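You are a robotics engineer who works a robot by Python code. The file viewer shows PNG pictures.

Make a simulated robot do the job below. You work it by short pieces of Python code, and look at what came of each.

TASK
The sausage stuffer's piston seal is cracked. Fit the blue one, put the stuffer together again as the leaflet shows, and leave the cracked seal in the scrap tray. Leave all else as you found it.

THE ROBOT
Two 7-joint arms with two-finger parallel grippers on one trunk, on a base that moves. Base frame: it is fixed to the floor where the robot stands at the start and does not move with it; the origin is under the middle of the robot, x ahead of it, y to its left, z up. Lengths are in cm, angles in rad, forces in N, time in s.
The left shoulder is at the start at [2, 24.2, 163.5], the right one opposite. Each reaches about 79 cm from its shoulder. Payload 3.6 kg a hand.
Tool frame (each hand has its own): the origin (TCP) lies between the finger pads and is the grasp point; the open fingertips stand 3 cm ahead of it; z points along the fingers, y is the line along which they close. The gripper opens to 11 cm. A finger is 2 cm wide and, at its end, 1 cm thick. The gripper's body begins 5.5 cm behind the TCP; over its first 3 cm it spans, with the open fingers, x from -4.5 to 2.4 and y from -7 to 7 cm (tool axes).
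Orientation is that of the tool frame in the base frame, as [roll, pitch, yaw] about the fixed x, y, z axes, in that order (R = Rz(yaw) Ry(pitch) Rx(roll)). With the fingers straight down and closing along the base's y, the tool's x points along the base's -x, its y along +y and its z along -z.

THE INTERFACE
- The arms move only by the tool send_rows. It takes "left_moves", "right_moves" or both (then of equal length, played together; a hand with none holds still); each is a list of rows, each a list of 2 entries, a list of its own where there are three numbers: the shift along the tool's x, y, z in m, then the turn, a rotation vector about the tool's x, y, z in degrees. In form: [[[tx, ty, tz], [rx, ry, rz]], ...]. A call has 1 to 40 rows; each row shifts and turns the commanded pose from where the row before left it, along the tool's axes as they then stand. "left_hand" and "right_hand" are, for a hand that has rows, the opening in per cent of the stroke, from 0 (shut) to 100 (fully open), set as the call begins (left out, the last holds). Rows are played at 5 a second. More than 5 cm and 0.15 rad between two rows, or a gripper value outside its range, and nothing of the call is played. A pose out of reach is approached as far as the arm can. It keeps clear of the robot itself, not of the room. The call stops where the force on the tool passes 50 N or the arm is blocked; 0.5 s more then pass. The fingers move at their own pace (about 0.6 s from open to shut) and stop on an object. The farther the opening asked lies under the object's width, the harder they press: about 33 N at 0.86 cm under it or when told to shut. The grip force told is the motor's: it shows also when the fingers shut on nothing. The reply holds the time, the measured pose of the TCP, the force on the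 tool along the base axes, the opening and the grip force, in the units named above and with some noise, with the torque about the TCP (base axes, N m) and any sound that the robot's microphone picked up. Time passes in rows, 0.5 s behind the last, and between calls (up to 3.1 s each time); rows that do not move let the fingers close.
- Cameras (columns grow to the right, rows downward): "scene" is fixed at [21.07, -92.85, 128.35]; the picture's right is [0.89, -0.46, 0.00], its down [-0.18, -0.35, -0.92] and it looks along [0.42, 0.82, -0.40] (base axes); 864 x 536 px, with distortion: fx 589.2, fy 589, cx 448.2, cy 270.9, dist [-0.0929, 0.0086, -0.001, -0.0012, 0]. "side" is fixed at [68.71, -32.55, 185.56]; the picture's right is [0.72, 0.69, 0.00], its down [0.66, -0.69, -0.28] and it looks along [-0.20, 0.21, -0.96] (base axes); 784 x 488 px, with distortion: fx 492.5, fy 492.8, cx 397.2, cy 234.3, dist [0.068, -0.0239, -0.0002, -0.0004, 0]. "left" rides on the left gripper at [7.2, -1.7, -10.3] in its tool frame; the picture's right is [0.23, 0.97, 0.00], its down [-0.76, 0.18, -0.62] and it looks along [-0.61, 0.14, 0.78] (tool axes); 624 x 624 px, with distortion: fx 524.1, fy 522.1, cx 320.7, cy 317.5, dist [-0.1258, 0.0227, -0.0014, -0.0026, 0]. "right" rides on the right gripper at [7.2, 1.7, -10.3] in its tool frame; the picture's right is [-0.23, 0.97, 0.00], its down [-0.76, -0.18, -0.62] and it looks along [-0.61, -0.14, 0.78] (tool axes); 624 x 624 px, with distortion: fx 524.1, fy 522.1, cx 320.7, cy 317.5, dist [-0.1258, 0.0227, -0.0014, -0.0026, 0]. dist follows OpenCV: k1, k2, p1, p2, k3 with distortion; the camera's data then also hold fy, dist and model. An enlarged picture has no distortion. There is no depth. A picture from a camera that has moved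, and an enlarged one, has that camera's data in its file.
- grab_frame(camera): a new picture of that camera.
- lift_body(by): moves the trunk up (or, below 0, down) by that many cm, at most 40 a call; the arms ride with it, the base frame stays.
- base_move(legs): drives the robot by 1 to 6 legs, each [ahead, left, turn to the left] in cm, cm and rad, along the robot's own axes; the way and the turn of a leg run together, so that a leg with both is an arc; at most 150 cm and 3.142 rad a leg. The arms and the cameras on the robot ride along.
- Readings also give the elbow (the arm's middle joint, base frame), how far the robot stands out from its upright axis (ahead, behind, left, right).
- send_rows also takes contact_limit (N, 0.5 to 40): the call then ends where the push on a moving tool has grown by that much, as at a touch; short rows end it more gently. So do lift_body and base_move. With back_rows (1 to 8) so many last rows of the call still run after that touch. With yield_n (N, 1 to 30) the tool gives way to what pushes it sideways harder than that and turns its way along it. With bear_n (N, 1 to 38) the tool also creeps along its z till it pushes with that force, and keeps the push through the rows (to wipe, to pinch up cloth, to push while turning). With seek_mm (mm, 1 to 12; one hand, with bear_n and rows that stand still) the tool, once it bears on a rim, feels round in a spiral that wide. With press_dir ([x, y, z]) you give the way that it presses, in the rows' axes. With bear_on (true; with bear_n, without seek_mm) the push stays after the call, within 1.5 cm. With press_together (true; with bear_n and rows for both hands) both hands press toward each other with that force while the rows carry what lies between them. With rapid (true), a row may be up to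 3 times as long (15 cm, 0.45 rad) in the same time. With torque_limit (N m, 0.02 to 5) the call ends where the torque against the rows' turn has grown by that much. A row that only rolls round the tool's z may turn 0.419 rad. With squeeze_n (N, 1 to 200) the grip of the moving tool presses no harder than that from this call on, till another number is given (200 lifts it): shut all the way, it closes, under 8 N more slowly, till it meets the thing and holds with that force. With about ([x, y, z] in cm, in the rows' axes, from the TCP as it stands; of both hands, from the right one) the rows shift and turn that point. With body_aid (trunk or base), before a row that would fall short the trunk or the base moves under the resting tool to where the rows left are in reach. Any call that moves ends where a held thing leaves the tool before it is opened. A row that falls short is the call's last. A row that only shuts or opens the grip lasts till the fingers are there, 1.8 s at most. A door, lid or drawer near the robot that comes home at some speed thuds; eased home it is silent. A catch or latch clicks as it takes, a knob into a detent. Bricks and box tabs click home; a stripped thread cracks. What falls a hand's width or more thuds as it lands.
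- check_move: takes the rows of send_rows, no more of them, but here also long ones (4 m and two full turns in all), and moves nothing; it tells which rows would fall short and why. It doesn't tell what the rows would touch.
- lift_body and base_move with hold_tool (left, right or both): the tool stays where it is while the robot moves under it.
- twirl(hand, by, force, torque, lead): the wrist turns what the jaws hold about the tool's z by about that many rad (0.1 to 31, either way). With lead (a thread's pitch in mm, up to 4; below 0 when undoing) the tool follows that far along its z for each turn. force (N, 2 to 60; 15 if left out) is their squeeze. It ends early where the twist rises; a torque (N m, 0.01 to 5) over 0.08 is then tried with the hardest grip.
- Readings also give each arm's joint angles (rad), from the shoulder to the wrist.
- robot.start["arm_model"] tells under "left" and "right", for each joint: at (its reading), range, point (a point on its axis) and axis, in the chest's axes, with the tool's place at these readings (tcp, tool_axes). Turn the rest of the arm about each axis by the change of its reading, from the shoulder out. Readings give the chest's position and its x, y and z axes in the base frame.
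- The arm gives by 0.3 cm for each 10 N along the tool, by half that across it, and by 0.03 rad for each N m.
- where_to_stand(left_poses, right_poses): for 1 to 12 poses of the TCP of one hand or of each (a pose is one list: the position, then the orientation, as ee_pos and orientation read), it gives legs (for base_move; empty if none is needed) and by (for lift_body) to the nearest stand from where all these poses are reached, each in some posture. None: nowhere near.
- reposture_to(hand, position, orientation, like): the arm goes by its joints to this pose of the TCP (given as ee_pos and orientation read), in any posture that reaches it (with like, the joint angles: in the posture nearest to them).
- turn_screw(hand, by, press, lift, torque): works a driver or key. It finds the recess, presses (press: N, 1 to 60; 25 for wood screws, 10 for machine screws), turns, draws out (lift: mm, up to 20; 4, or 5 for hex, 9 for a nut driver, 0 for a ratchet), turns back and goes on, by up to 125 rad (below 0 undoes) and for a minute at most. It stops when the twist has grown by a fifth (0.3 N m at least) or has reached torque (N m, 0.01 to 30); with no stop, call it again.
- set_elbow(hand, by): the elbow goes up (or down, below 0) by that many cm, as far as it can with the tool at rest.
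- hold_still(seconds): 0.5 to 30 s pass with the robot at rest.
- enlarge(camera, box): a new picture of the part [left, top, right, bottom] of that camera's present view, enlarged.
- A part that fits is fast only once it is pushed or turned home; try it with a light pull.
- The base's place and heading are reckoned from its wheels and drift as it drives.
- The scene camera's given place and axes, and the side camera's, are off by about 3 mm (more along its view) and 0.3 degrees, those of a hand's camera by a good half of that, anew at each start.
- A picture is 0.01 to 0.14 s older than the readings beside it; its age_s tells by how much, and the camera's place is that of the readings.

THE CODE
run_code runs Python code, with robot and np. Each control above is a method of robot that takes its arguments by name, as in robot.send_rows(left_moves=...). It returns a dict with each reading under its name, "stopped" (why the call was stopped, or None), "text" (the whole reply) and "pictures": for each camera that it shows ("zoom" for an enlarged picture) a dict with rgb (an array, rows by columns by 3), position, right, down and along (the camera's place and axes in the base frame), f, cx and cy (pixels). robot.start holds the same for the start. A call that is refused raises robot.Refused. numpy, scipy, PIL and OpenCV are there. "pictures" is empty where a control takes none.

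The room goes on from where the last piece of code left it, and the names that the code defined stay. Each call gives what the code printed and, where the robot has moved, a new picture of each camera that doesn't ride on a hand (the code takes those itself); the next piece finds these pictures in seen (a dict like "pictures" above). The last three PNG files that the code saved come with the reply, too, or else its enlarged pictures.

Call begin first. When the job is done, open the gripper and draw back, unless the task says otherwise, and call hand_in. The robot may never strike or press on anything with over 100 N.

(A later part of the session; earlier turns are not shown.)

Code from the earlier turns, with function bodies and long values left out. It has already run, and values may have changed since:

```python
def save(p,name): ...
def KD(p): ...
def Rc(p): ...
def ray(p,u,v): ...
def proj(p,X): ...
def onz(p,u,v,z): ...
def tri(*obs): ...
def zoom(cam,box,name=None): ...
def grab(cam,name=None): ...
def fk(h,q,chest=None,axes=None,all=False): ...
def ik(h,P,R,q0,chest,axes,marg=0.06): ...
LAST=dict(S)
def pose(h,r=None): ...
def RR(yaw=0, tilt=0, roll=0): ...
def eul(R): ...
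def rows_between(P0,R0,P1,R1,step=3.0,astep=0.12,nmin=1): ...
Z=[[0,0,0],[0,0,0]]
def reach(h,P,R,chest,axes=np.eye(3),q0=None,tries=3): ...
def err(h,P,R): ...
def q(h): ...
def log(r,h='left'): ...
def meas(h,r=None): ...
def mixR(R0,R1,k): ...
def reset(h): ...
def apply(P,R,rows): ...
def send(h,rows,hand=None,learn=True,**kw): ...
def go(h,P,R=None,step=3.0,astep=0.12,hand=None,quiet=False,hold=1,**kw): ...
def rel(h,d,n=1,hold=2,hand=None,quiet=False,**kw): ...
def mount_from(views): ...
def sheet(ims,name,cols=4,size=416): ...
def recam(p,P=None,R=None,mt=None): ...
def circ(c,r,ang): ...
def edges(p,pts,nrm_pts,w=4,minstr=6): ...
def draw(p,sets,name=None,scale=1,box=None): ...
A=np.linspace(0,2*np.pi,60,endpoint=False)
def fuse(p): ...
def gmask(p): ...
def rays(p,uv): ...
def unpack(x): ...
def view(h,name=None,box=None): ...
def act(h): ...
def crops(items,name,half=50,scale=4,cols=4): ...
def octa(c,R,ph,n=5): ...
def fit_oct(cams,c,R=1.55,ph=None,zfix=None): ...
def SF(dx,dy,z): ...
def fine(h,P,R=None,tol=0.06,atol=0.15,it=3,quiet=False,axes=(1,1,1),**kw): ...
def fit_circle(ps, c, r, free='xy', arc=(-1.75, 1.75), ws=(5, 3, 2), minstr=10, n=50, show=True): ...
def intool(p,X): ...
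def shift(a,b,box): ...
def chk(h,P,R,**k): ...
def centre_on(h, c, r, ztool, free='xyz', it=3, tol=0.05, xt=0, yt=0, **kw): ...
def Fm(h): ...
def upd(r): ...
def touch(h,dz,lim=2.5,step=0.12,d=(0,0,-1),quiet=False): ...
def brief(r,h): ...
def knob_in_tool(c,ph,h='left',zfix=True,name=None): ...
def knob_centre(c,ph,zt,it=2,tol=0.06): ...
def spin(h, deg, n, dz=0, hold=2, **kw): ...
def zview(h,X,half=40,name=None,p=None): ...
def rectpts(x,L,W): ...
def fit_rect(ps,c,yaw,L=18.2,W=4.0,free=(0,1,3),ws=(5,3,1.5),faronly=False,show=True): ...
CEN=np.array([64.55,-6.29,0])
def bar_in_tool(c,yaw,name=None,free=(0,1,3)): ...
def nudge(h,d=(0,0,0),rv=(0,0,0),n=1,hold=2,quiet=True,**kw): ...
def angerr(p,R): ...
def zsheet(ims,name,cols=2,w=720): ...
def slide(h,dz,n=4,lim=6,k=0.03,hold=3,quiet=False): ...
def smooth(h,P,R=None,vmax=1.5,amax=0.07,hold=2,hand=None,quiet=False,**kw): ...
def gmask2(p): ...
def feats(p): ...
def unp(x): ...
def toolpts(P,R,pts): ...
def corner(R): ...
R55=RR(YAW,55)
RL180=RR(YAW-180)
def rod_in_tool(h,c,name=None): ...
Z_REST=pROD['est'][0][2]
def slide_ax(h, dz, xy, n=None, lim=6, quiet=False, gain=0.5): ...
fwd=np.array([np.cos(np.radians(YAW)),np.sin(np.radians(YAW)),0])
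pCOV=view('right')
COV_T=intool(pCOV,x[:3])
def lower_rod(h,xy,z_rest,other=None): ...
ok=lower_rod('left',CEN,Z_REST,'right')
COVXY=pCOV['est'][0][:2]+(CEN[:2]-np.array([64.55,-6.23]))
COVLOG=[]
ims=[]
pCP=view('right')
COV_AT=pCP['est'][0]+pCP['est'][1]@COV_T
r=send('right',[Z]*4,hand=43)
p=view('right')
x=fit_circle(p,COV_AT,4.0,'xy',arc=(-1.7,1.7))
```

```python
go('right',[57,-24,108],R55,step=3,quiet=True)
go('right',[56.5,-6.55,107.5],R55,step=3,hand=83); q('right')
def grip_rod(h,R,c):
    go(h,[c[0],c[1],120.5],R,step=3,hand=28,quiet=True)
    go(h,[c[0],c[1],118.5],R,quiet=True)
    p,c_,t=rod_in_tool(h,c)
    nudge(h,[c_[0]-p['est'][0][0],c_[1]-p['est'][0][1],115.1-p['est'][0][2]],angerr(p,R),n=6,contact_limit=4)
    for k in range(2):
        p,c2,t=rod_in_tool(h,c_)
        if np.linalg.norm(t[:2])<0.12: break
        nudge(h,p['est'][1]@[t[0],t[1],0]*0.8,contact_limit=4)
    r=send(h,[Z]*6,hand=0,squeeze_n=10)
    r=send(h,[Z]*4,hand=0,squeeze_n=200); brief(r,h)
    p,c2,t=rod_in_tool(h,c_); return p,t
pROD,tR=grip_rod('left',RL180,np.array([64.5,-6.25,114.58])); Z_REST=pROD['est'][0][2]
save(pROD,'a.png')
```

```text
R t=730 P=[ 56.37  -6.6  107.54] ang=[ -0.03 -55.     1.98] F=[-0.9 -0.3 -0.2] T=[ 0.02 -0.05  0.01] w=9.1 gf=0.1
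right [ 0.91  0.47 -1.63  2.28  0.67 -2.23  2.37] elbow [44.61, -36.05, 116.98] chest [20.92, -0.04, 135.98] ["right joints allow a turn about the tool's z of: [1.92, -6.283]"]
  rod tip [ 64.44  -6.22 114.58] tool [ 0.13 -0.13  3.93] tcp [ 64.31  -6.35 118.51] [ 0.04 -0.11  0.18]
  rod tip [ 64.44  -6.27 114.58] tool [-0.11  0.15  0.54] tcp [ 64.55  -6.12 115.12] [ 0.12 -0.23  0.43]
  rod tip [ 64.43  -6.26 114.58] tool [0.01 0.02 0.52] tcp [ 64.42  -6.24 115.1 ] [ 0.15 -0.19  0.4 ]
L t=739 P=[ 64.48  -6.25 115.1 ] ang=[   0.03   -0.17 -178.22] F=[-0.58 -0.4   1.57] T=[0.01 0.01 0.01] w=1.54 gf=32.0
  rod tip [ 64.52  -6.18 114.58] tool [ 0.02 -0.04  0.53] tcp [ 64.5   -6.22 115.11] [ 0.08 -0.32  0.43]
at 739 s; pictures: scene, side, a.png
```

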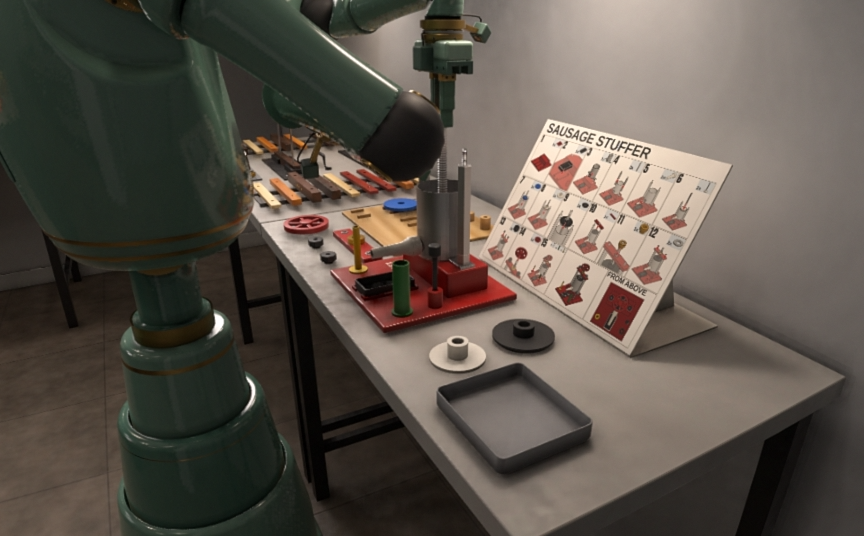

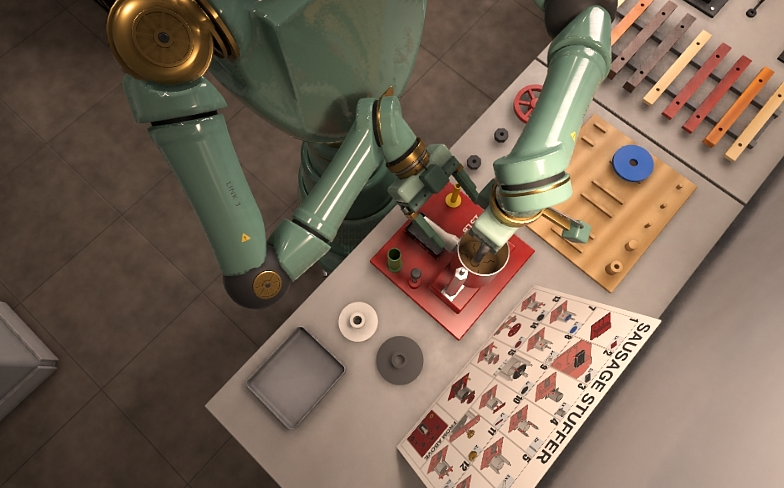

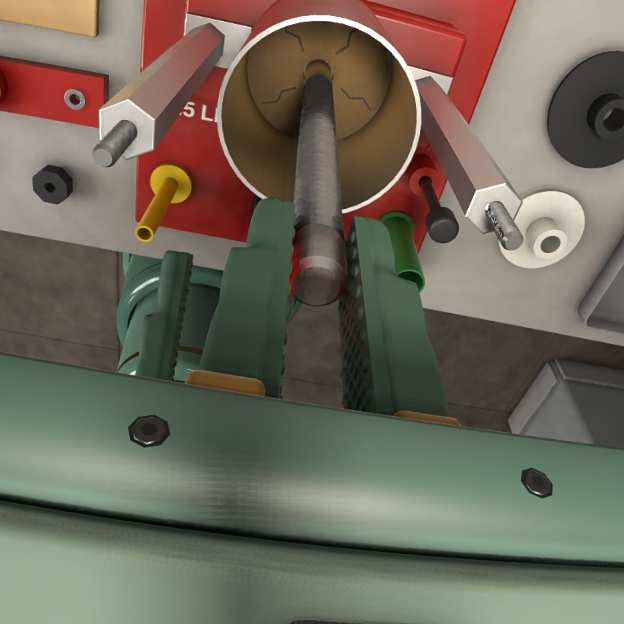

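```python
r=upd(robot.set_elbow(hand='right',by=14)); q('right')
def raise_rod(h,ztarget,xy):
    first=True
    while True:
        z=act(h)[0][2]; rem=ztarget-z
        if rem<0.08: break
        r=slide_ax(h,min(0.7 if first else 2.0,rem),xy,lim=8); first=False
        if r['stopped']: return False
    return True
raise_rod('left',Z_REST+10.85,CEN)
pl=view('left','a.png'); print(pl['est'][0],pl['est'][0][2]-Z_REST); zs=zoom('scene',[405,160,475,205],'b.png'); pr=view('right'); z_=zview('right',CEN+[0,0,103],150,'c.png')
```

```text
right [ 1.49  0.27 -2.19  2.28  0.99 -2.16  2.96] elbow [52.77, -30.25, 130.81] chest [20.82, -0.07, 135.99] []
L t=741 P=[ 64.5   -6.12 115.91] ang=[   0.15   -0.11 -178.28] F=[-0.06  0.05 -4.29] T=[ 0.   -0.01  0.  ] w=1.54 gf=31.7
L t=744 P=[ 64.56  -6.36 117.94] ang=[   0.21   -0.17 -178.28] F=[ 0.11  0.6  -4.49] T=[ 0.   -0.03  0.05] w=1.54 gf=32.3
L t=746 P=[ 64.3   -6.21 119.83] ang=[   0.21   -0.29 -178.28] F=[-0.42 -0.03 -4.43] T=[ 0.03  0.   -0.02] w=1.54 gf=32.8
L t=748 P=[ 64.6   -6.22 121.78] ang=[   0.21   -0.17 -178.28] F=[-0.16  0.04 -4.4 ] T=[0.01 0.02 0.01] w=1.54 gf=32.6
L t=751 P=[ 64.5   -6.15 123.72] ang=[   0.21   -0.17 -178.28] F=[-0.21  0.11 -4.73] T=[0.01 0.01 0.  ] w=1.54 gf=31.9
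L t=754 P=[ 64.43  -6.16 125.73] ang=[   0.21   -0.29 -178.28] F=[-0.03  0.18 -4.48] T=[ 0.07 -0.01 -0.01] w=1.54 gf=32.3
L t=755 P=[ 64.59  -6.31 126.03] ang=[   0.21   -0.17 -178.28] F=[ 0.4   0.3  -4.22] T=[0.01 0.   0.01] w=1.54 gf=32.8
[ 64.53  -6.37 125.95] 10.840206188732992
at 755 s; pictures: scene, side, a.png, b.png, c.png
```

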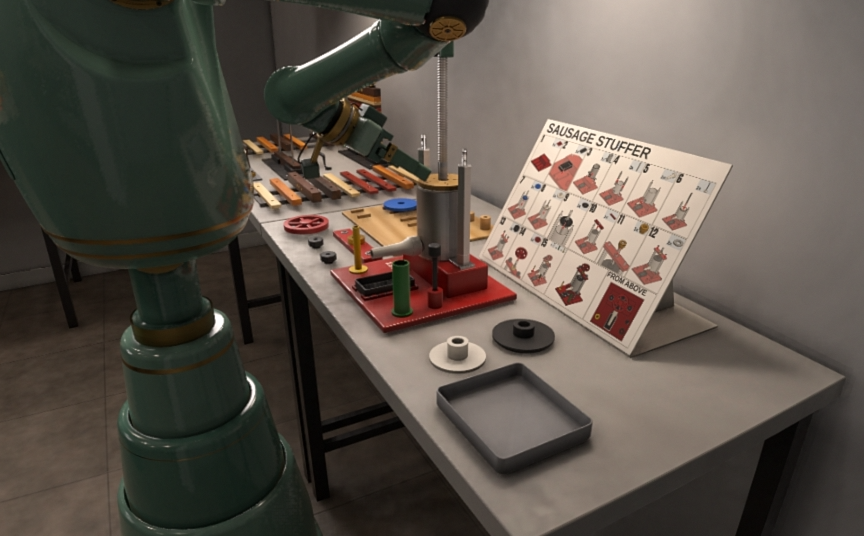

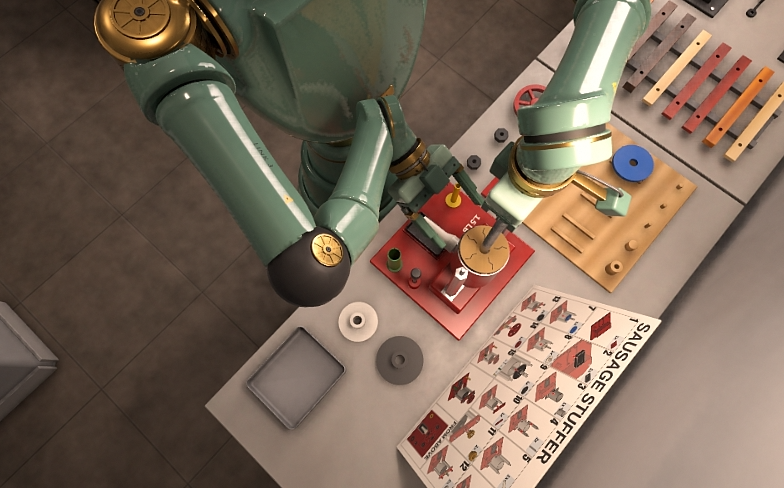

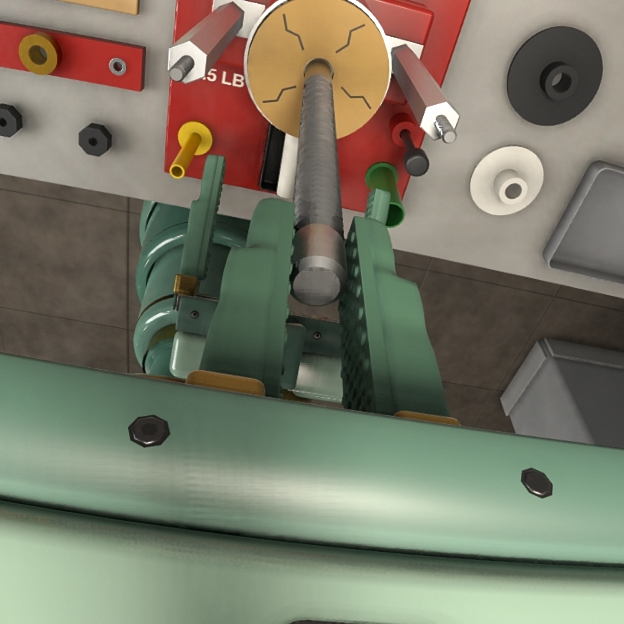

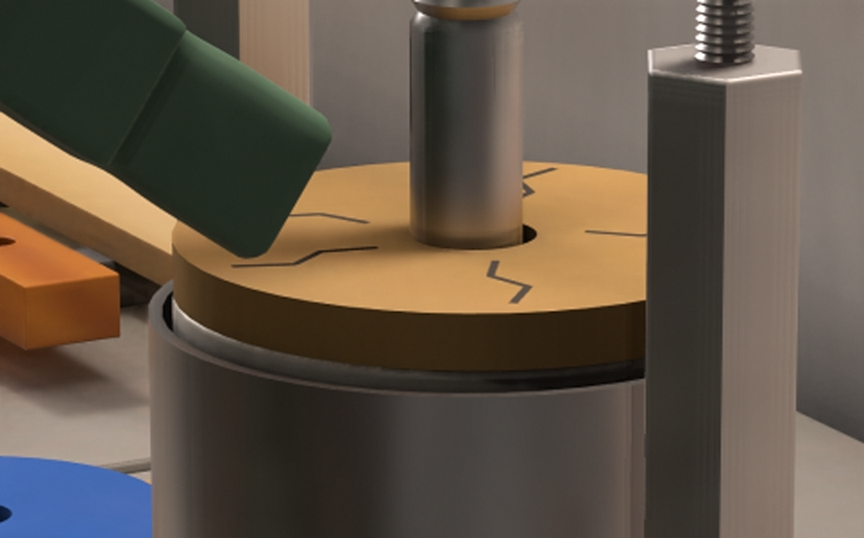

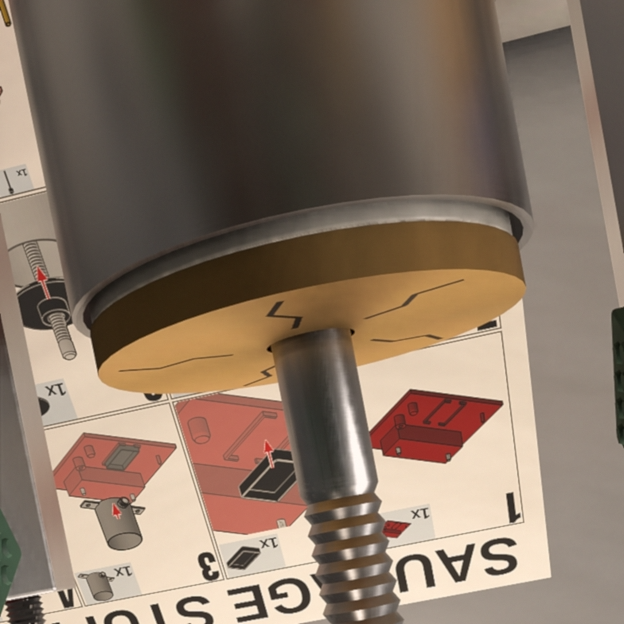

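```python
OS=fit_circle([pl,pr,z_],CEN+[0,0,103.4],4.2,'xyzr',arc=(-2.0,2.0),ws=(3,2,1.5))
OSB=fit_circle([z_],OS[:3]-[0,0,0.8],OS[3],'z',arc=(2.0,4.3),ws=(1.5,1))
CY2=fit_circle([z_,pl],[64.53,-6.27,102.2],4.5,'xyz',arc=(2.0,4.3),ws=(1.2,1),minstr=6)
draw(z_,[circ(OS[:3],OS[3],A),circ(OSB[:3],OS[3],A),circ(CY2[:3],4.5,A)],'c.png',1.5)
TS=np.r_[OS[:2],OS[2]-0.78]+0.1*fwd-corner(R55); print(TS)
go('right',TS-3.6*fwd+[0,0,1.2],R55,step=1.0,contact_limit=4)
fine('right',TS-3.6*fwd+[0,0,1.2],R55,tol=0.1,atol=0.3,it=2)
pr=view('right'); draw(pr,[circ(OS[:3],OS[3],A)],'a.png',1.5); view('left','b.png');
```

```text
circle [ 64.6   -6.35 103.38   4.25] inl 32 / 50
circle [ 64.6   -6.35 102.57   4.25] inl 2 / 2
circle [ 64.5   -6.27 102.22   4.5 ] inl 36 / 36
[ 62.81  -6.41 105.24]
R t=756 P=[ 59.28  -6.48 106.32] ang=[  0.03 -55.     2.04] F=[0.1 0.3 0.7] T=[ 0.   -0.01  0.03] w=9.1 gf=0.0
fine right at [ 59.27  -6.53 106.42] err [-0.06 -0.01  0.03] [ 0.   -0.08 -0.05] n 2
at 758 s; pictures: scene, side, c.png, a.png, b.png
```

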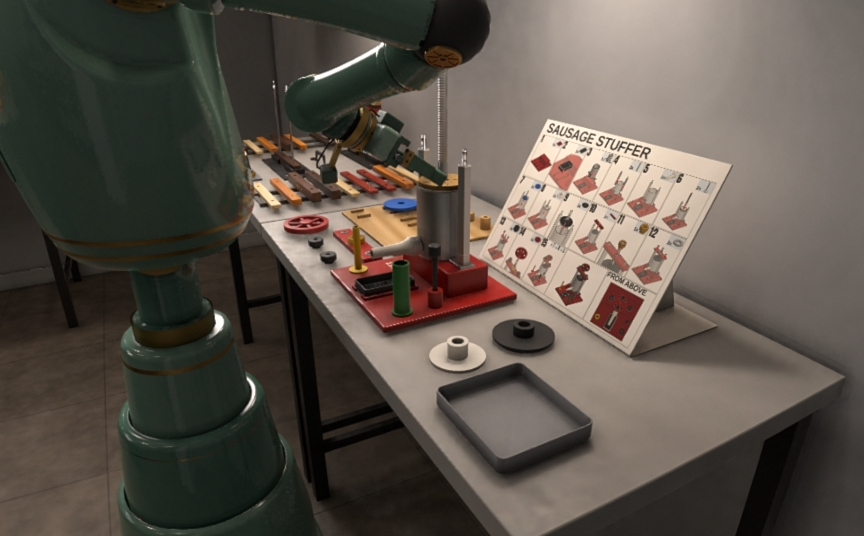

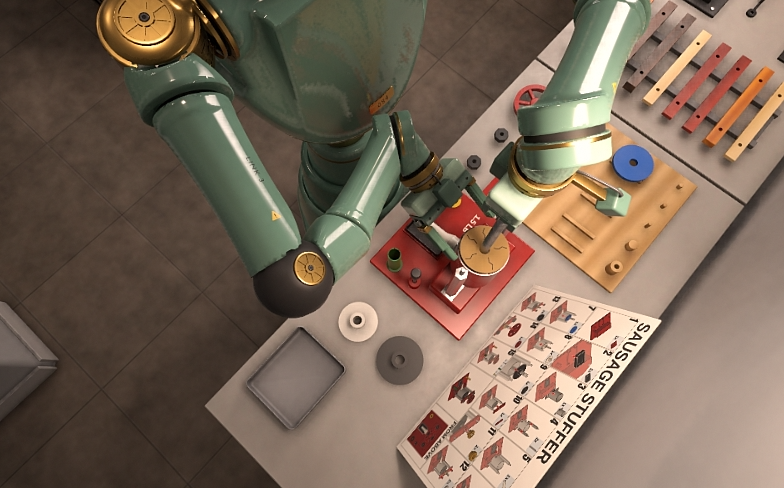

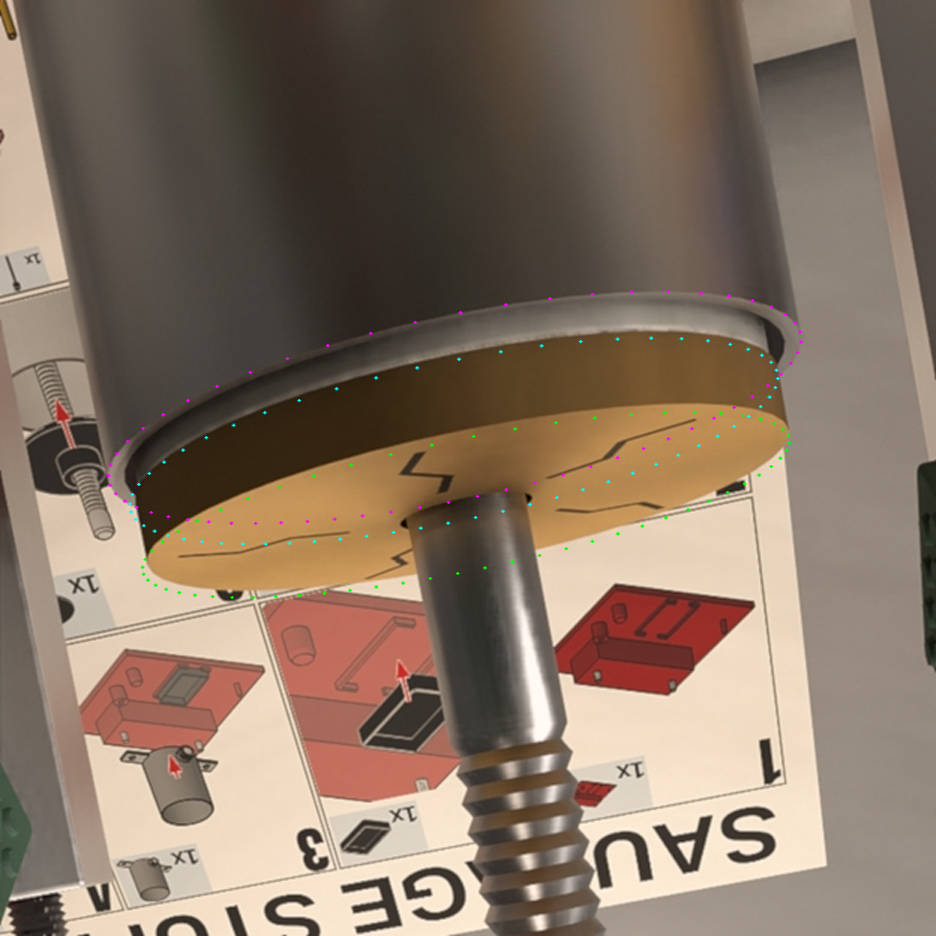

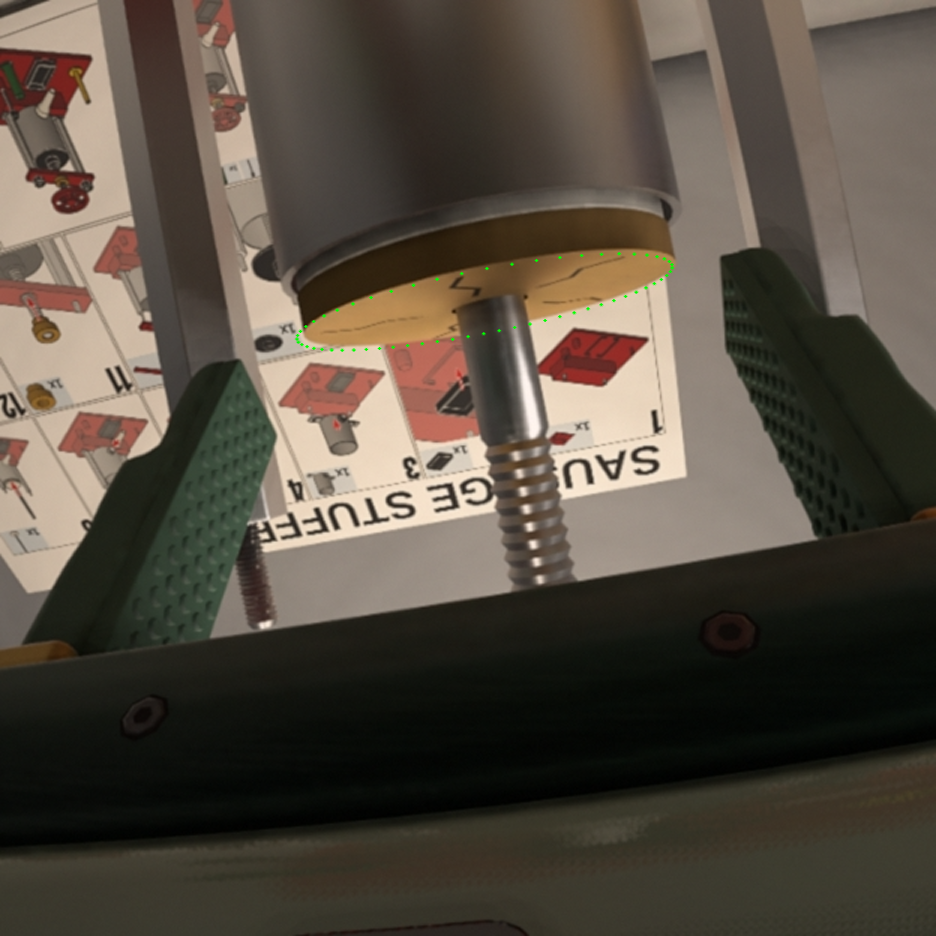

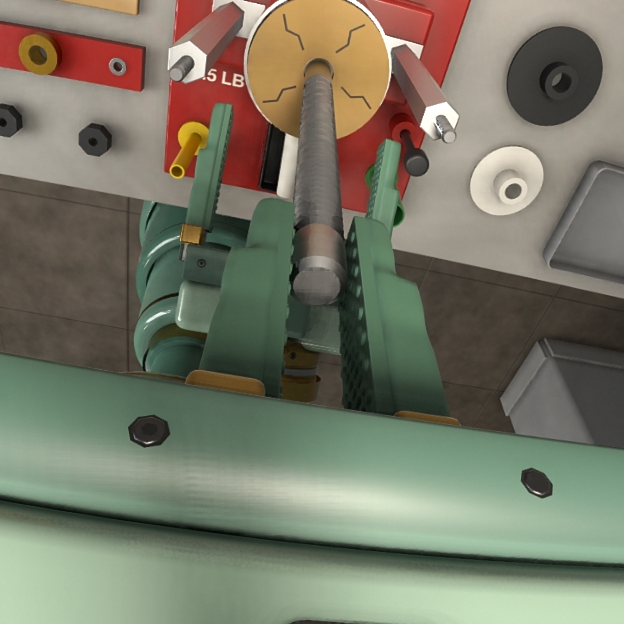

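```python
OS[2]=103.32; TS=np.r_[OS[:2],OS[2]-0.77]+0.1*fwd-corner(R55)
nudge('right',TS+[0,0,1.1]-pr['est'][0],n=10,contact_limit=3,quiet=False)
def seal_in_tool(h,c,name=None,free='xyz',arc=(-3.1,3.1),r=4.25):
    p=view(h); x=fit_circle(p,c,r,free,arc=arc,ws=(5,3,1.5),n=80,show=False); t=intool(p,x[:3]); print('  seal',x[:3],'tool',t,'tcp',p['est'][0])
    if name: draw(p,[circ(x[:3],r,A)],name,1.5)
    return p,x[:3],t
p,c_,t=seal_in_tool('right',OS[:3],'a.png',free='yz'); view('left','b.png'); print(p['est'][0]-TS)
zoom('scene',[405,155,480,205],'c.png');
```

```text
R t=760 P=[ 62.71  -6.34 106.26] ang=[ -0.03 -54.89   2.04] F=[-0.13 -0.23 -0.22] T=[ 0.01  0.02 -0.04] w=9.1 gf=0.1
  seal [ 64.6   -6.21 103.27] tool [1.43 0.15 3.3 ] tcp [ 62.73  -6.42 106.33]
[-0.08 -0.01  1.14]
at 760 s; pictures: scene, side, a.png, b.png, c.png
```

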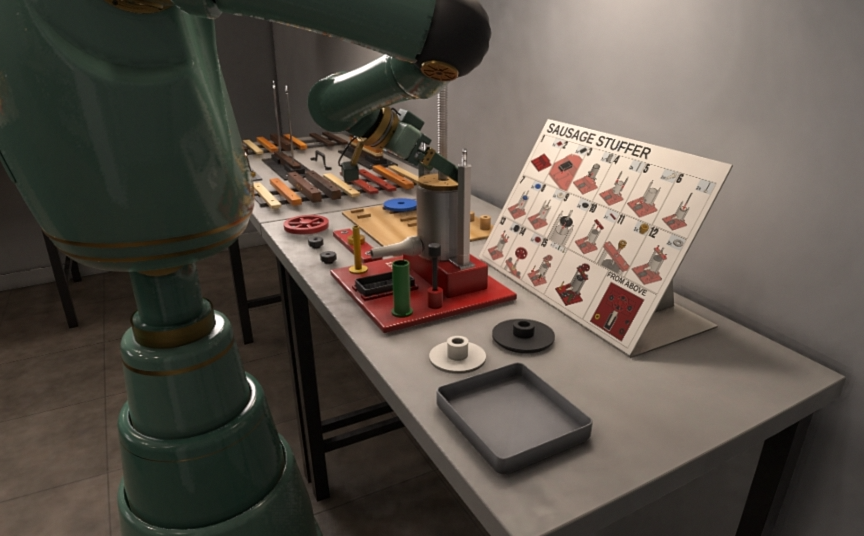

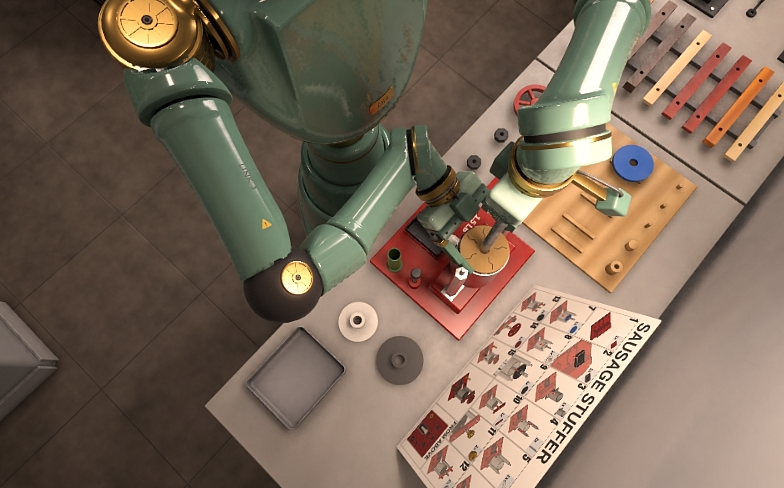

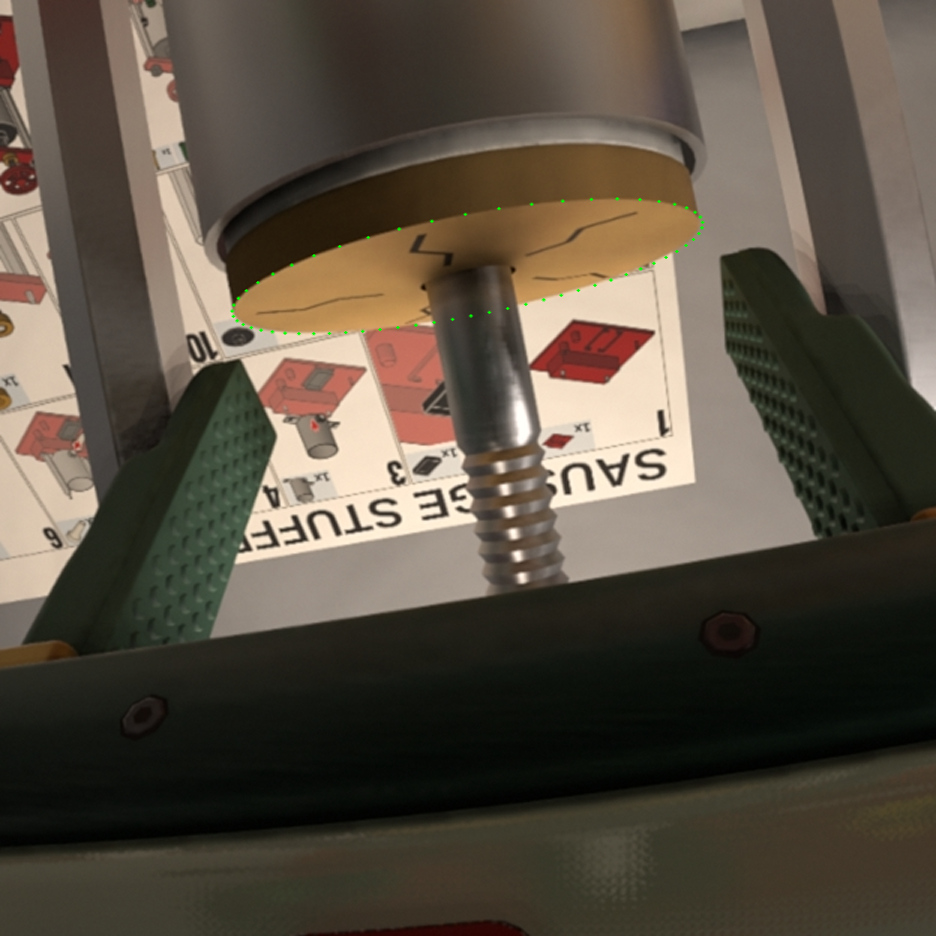

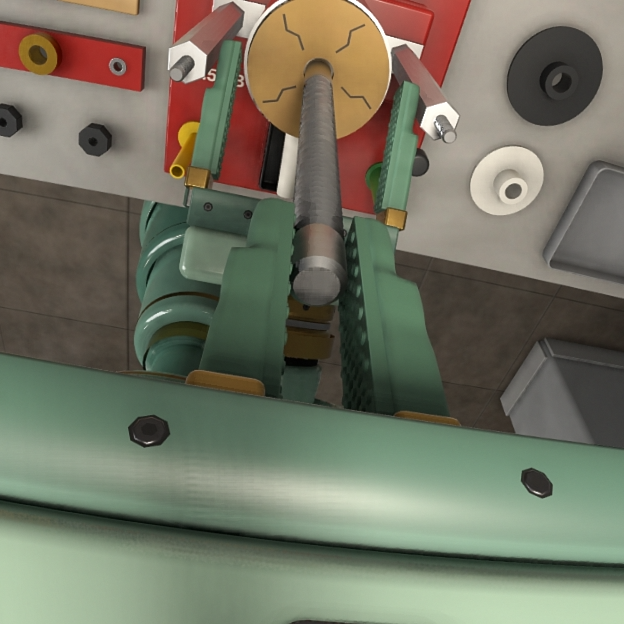

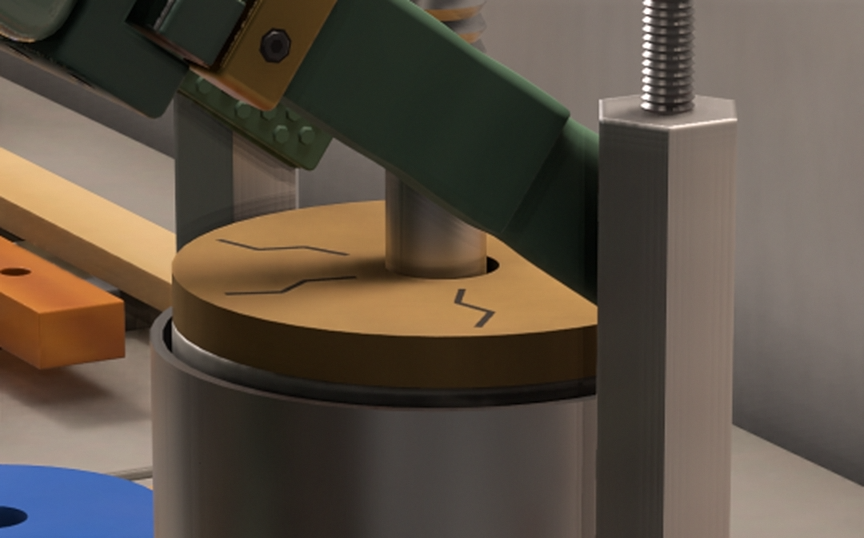

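```python
nudge('right',[0.06,0.14,-0.9],n=5,contact_limit=3,quiet=False)
for k in range(3):
    p,c_,t=seal_in_tool('right',OS[:3],free='yz')
    cz=(p['est'][0]+corner(p['est'][1]))-c_; print('   corner rel seal top',cz)
    e=np.array([0.1-cz[0],t[1],-0.76-cz[2]])
    if abs(e[2])<0.07 and abs(e[1])<0.1 and abs(e[0])<0.2: break
    nudge('right',e*[0.7,0.7,0.9],n=2,contact_limit=3)
p,c_,t=seal_in_tool('right',OS[:3],'a.png',free='yz'); zview('left',CEN+[0,0,103],120,'b.png');
```

```text
R t=762 P=[ 62.8   -6.24 105.17] ang=[ -0.03 -54.95   2.15] F=[0.05 0.07 0.26] T=[ 0.01 -0.02 -0.01] w=9.1 gf=0.0
  seal [ 64.6   -6.35 103.32] tool [ 0.54 -0.14  2.6 ] tcp [ 62.79  -6.27 105.26]
   corner rel seal top [ 0.08  0.14 -0.71]
  seal [ 64.6   -6.38 103.31] tool [ 0.68 -0.06  2.6 ] tcp [ 62.87  -6.39 105.36]
   corner rel seal top [ 0.16  0.06 -0.6 ]
  seal [ 64.6   -6.31 103.32] tool [ 0.51 -0.02  2.62] tcp [ 62.75  -6.35 105.24]
   corner rel seal top [ 0.04  0.02 -0.73]
  seal [ 64.6   -6.34 103.32] tool [ 0.51 -0.05  2.62] tcp [ 62.75  -6.35 105.24]
at 764 s; pictures: scene, side, a.png, b.png
```

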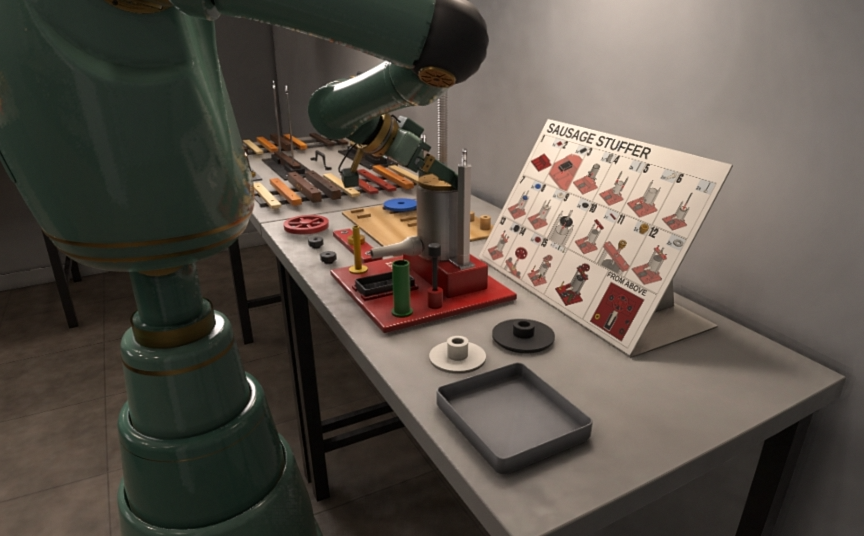

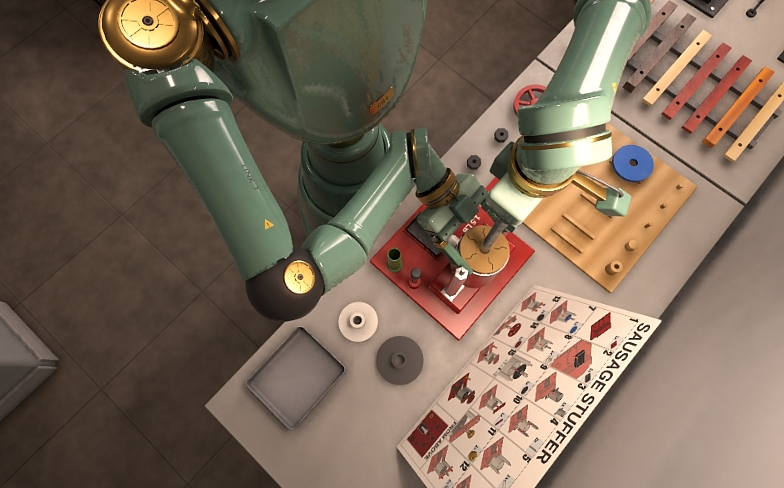

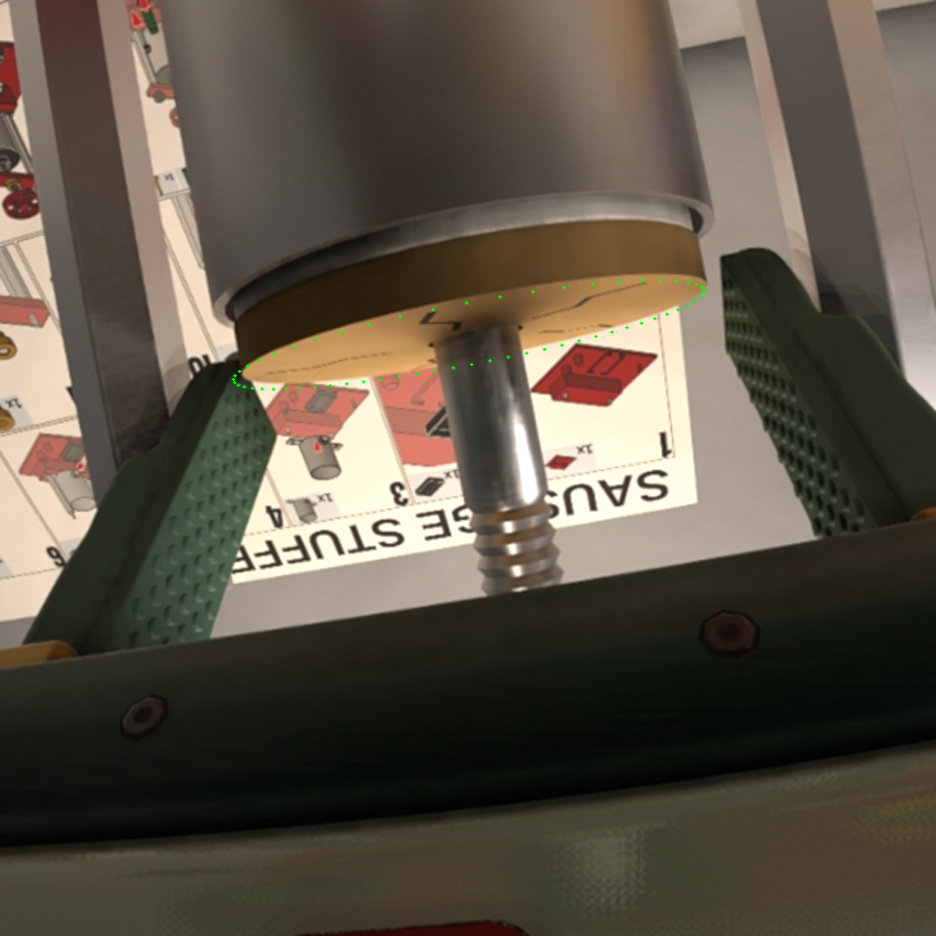

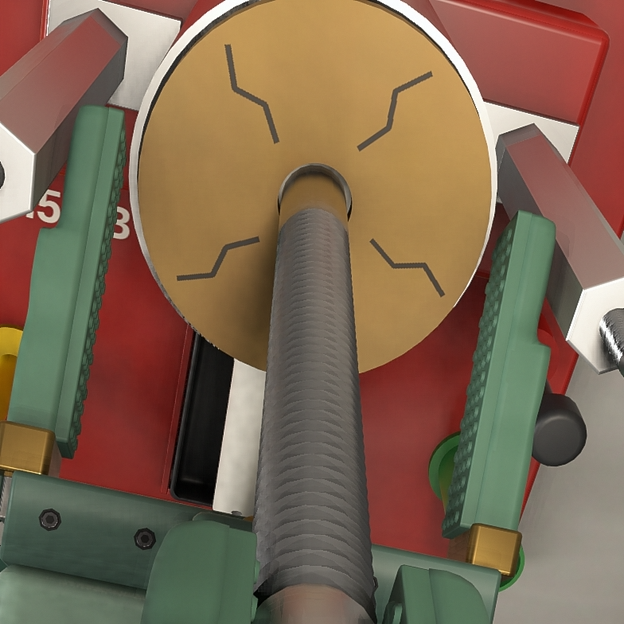

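```python
nudge('right',[0.06,-0.02,-0.15],n=2,contact_limit=3,quiet=False)
view('right','c.png')
r=send('right',[Z]*6,hand=0,squeeze_n=10); brief(r,'right'); brief(r,'left')
r=send('right',[Z]*4,hand=0,squeeze_n=25); brief(r,'right'); brief(r,'left')
pOS=view('right'); pl=view('left'); x=fit_circle([pl],OS[:3]-[0,0,0.04],4.25,'xy',arc=(-2.6,2.6),ws=(3,2,1.5)); OS_T=intool(pOS,x[:3]); print(pOS['est'][0],angerr(pOS,R55),OS_T)
ims=[zoom('scene',[405,155,480,205])]
for dz in (0.3,0.3,0.4):
    r=slide('right',dz,lim=6); brief(r,'left'); ims.append(zoom('scene',[405,155,480,205]))
    if r['stopped'] or abs(Fm('right')[2])>8: break
zsheet(ims,'a.png'); view('right','b.png');
```

```text
R t=765 P=[ 62.98  -6.45 104.99] ang=[ -0.03 -54.95   2.1 ] F=[ 0.25 -0.02 -0.33] T=[ 0.02  0.03 -0.01] w=9.1 gf=0.0
R t=767 P=[ 62.94  -6.46 105.01] ang=[  0.03 -54.77   1.98] F=[0.   0.   0.89] T=[ 0.04 -0.01  0.01] w=8.46 gf=8.2
L t=767 P=[ 64.59  -6.3  126.  ] ang=[   0.21   -0.29 -178.28] F=[-0.28 -0.01 -5.09] T=[ 0.02  0.01 -0.03] w=1.54 gf=32.2
R t=768 P=[ 62.87  -6.39 105.17] ang=[  0.09 -54.83   1.98] F=[-0.01 -0.35  0.7 ] T=[-0.01 -0.03 -0.01] w=8.39 gf=22.5
L t=768 P=[ 64.6   -6.3  126.04] ang=[   0.09   -0.29 -178.28] F=[-0.08 -0.03 -4.67] T=[0.03 0.06 0.01] w=1.54 gf=32.5
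circle [ 64.58  -6.37 103.28   4.25] inl 20 / 37
[ 62.86  -6.42 105.2 ] [-0.03 -0.24 -0.13] [ 0.57 -0.02  2.52]
R t=769 P=[ 62.87  -6.44 105.22] ang=[  0.09 -54.72   1.98] F=[-0.32  0.51 -0.3 ] T=[ 0.   -0.03  0.  ] w=8.39 gf=21.7
L t=769 P=[ 64.6   -6.3  126.04] ang=[   0.21   -0.17 -178.28] F=[ 0.08 -0.07 -3.83] T=[-0.03 -0.03  0.03] w=1.54 gf=32.4
R t=771 P=[ 62.88  -6.41 105.47] ang=[  0.09 -54.72   1.98] F=[ 0.02  0.13 -0.43] T=[ 0.03 -0.04  0.01] w=8.39 gf=22.1
L t=771 P=[ 64.59  -6.31 126.04] ang=[   0.21   -0.29 -178.28] F=[-0.2  -0.19 -3.8 ] T=[-0.07 -0.01 -0.02] w=1.54 gf=32.8
R t=772 P=[ 62.92  -6.42 105.9 ] ang=[  0.09 -54.77   2.15] F=[-0.19  0.07 -0.66] T=[0.04 0.01 0.01] w=8.39 gf=22.3
L t=772 P=[ 64.59  -6.3  126.05] ang=[   0.21   -0.17 -178.28] F=[-0.08  0.5  -4.11] T=[-0.02 -0.03  0.03] w=1.54 gf=32.8
at 772 s; pictures: scene, side, c.png, a.png, b.png
```

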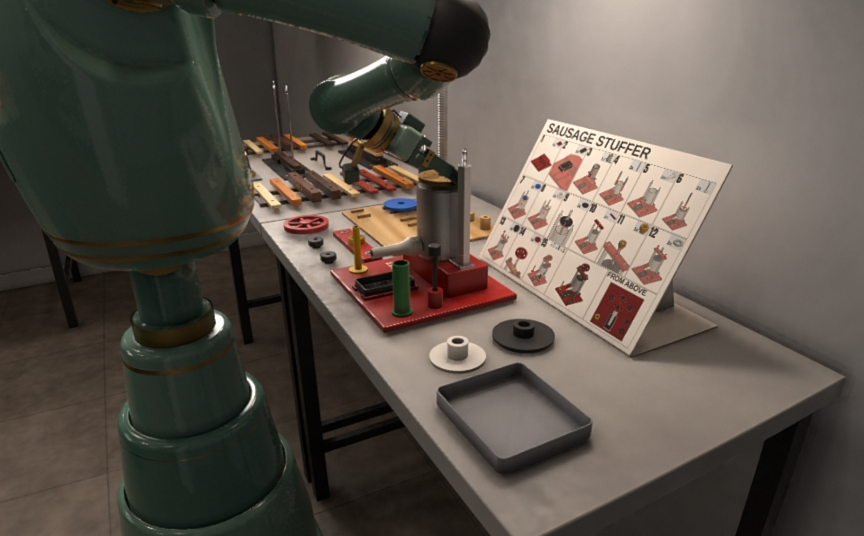

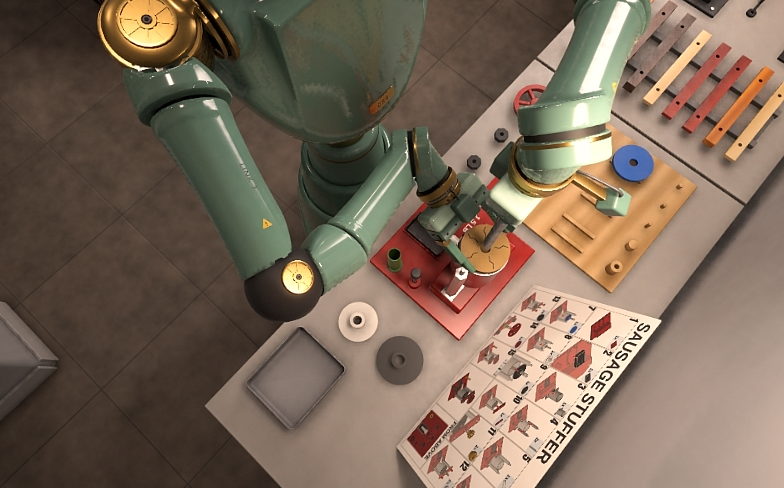

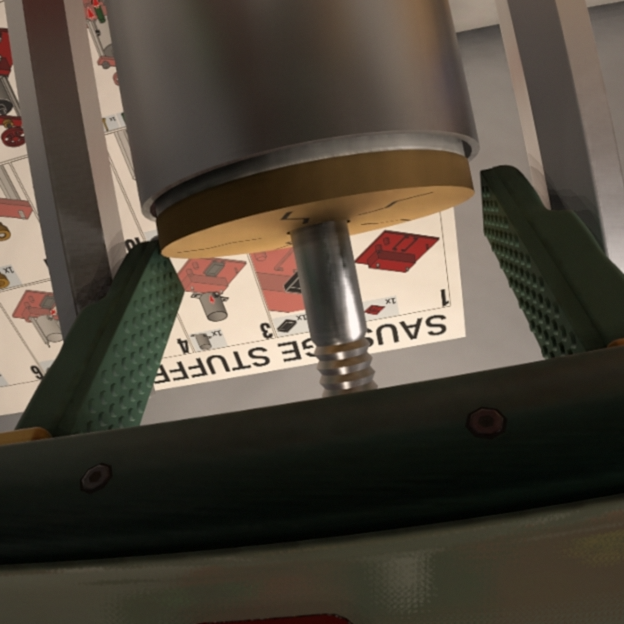

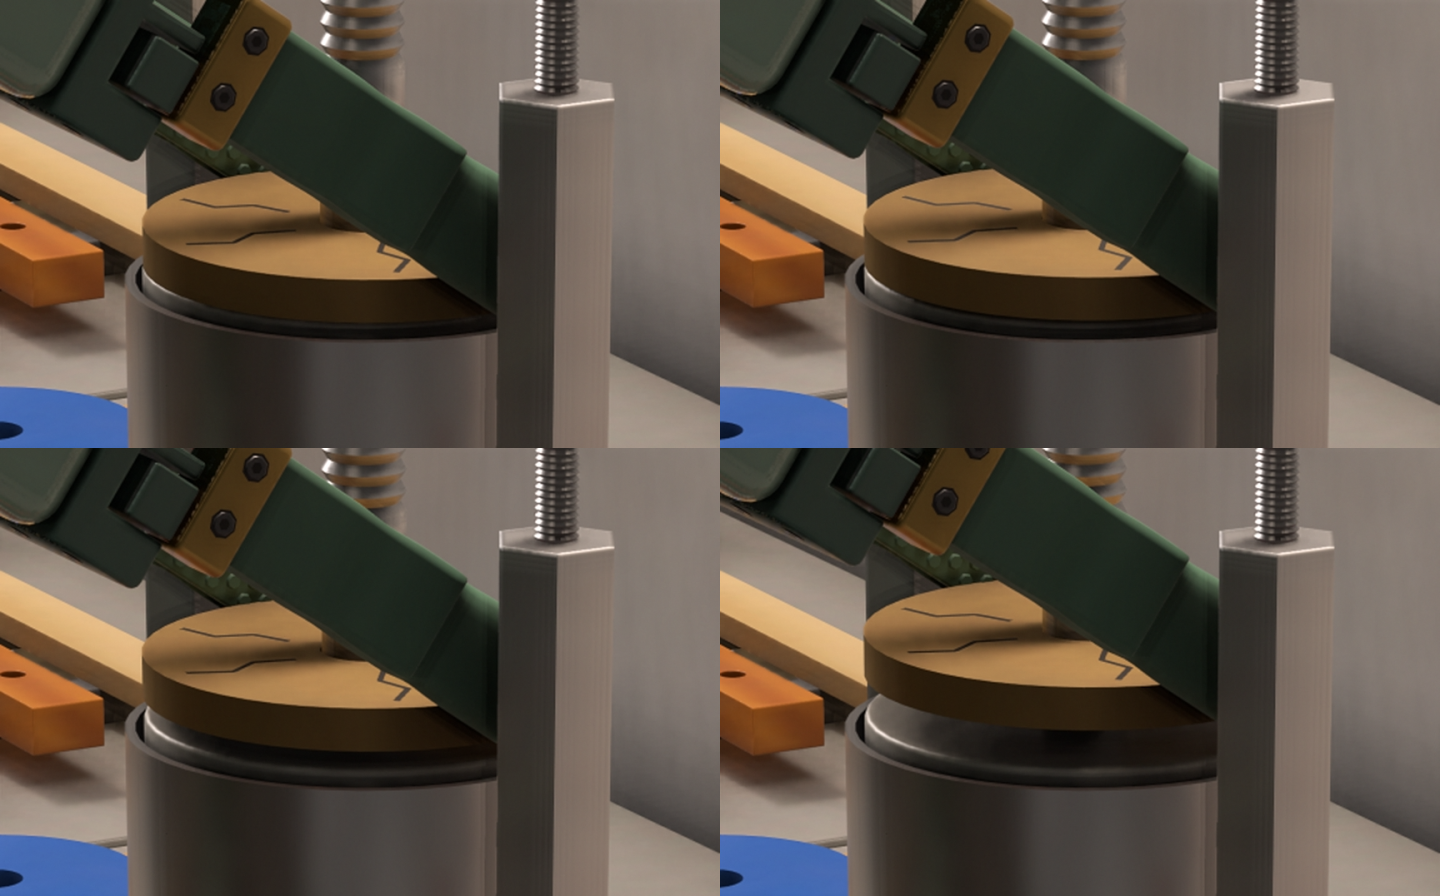

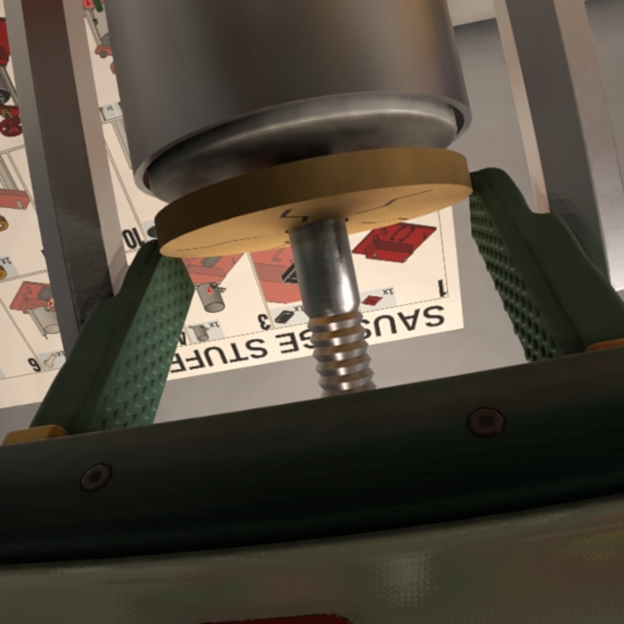

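```python
nudge('right',[-0.04,0.07,0],contact_limit=3,quiet=False)
ok=lower_rod('left',[64.56,-6.29],Z_REST,'right'); print(ok,act('left')[0])
view('right','b.png'); view('left','a.png');
```

```text
R t=773 P=[ 62.9   -6.39 105.92] ang=[  0.09 -54.77   2.15] F=[-0.27 -0.17 -0.97] T=[0.01 0.   0.  ] w=8.39 gf=22.0
L t=776 P=[ 64.6   -6.19 124.07] ang=[   0.21   -0.29 -178.28] F=[ 0.13 -0.15 -4.09] T=[ 0.    0.02 -0.01] w=1.54 gf=32.1
L t=778 P=[ 64.59  -6.41 122.06] ang=[   0.09   -0.17 -178.28] F=[-0.2   0.16 -4.01] T=[ 0.1  -0.04 -0.03] w=1.54 gf=32.6
L t=780 P=[ 64.43  -6.19 119.89] ang=[  -0.09    0.11 -178.17] F=[ 0.74  0.87 -3.08] T=[ 0.09 -0.13 -0.02] w=1.54 gf=32.6
L t=783 P=[ 64.75  -6.26 118.15] ang=[  -0.15   -0.29 -178.17] F=[-0.08  0.38 -3.44] T=[ 0.05 -0.03  0.02] w=1.54 gf=31.8
L t=785 P=[ 64.61  -6.2  115.96] ang=[  -0.03   -0.17 -178.17] F=[ 0.76 -0.02 -4.07] T=[ 0.   -0.04 -0.01] w=1.54 gf=32.1
L t=786 P=[ 64.57  -6.19 115.57] ang=[  -0.03   -0.17 -178.17] F=[ 0.   -0.28 -4.15] T=[-0.03  0.04 -0.02] w=1.54 gf=33.2
L t=788 P=[ 64.56  -6.34 115.41] ang=[  -0.03   -0.29 -178.17] F=[ 0.02 -0.09 -4.07] T=[0.01 0.   0.  ] w=1.54 gf=32.0
L t=789 P=[ 64.6   -6.13 115.37] ang=[  -0.03   -0.17 -178.17] F=[ 0.14  0.05 -3.92] T=[ 0.02  0.   -0.04] w=1.54 gf=32.4
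L t=790 P=[ 64.59  -6.3  115.14] ang=[   0.03   -0.17 -178.34] F=[-0.17 -0.22 -3.73] T=[-0.01 -0.03 -0.02] w=1.54 gf=32.5
L t=791 P=[ 64.56  -6.28 115.11] ang=[   0.03   -0.17 -178.34] F=[ 0.37 -0.64  1.06] T=[ 0.   -0.05 -0.02] w=1.54 gf=32.4
R t=791 P=[ 62.85  -6.29 105.8 ] ang=[  0.09 -54.77   1.98] F=[ 0.05  0.   -0.49] T=[-0.01  0.   -0.01] w=8.39 gf=22.3
True [ 64.51  -6.34 115.15]
at 791 s; pictures: scene, side, b.png, a.png
```

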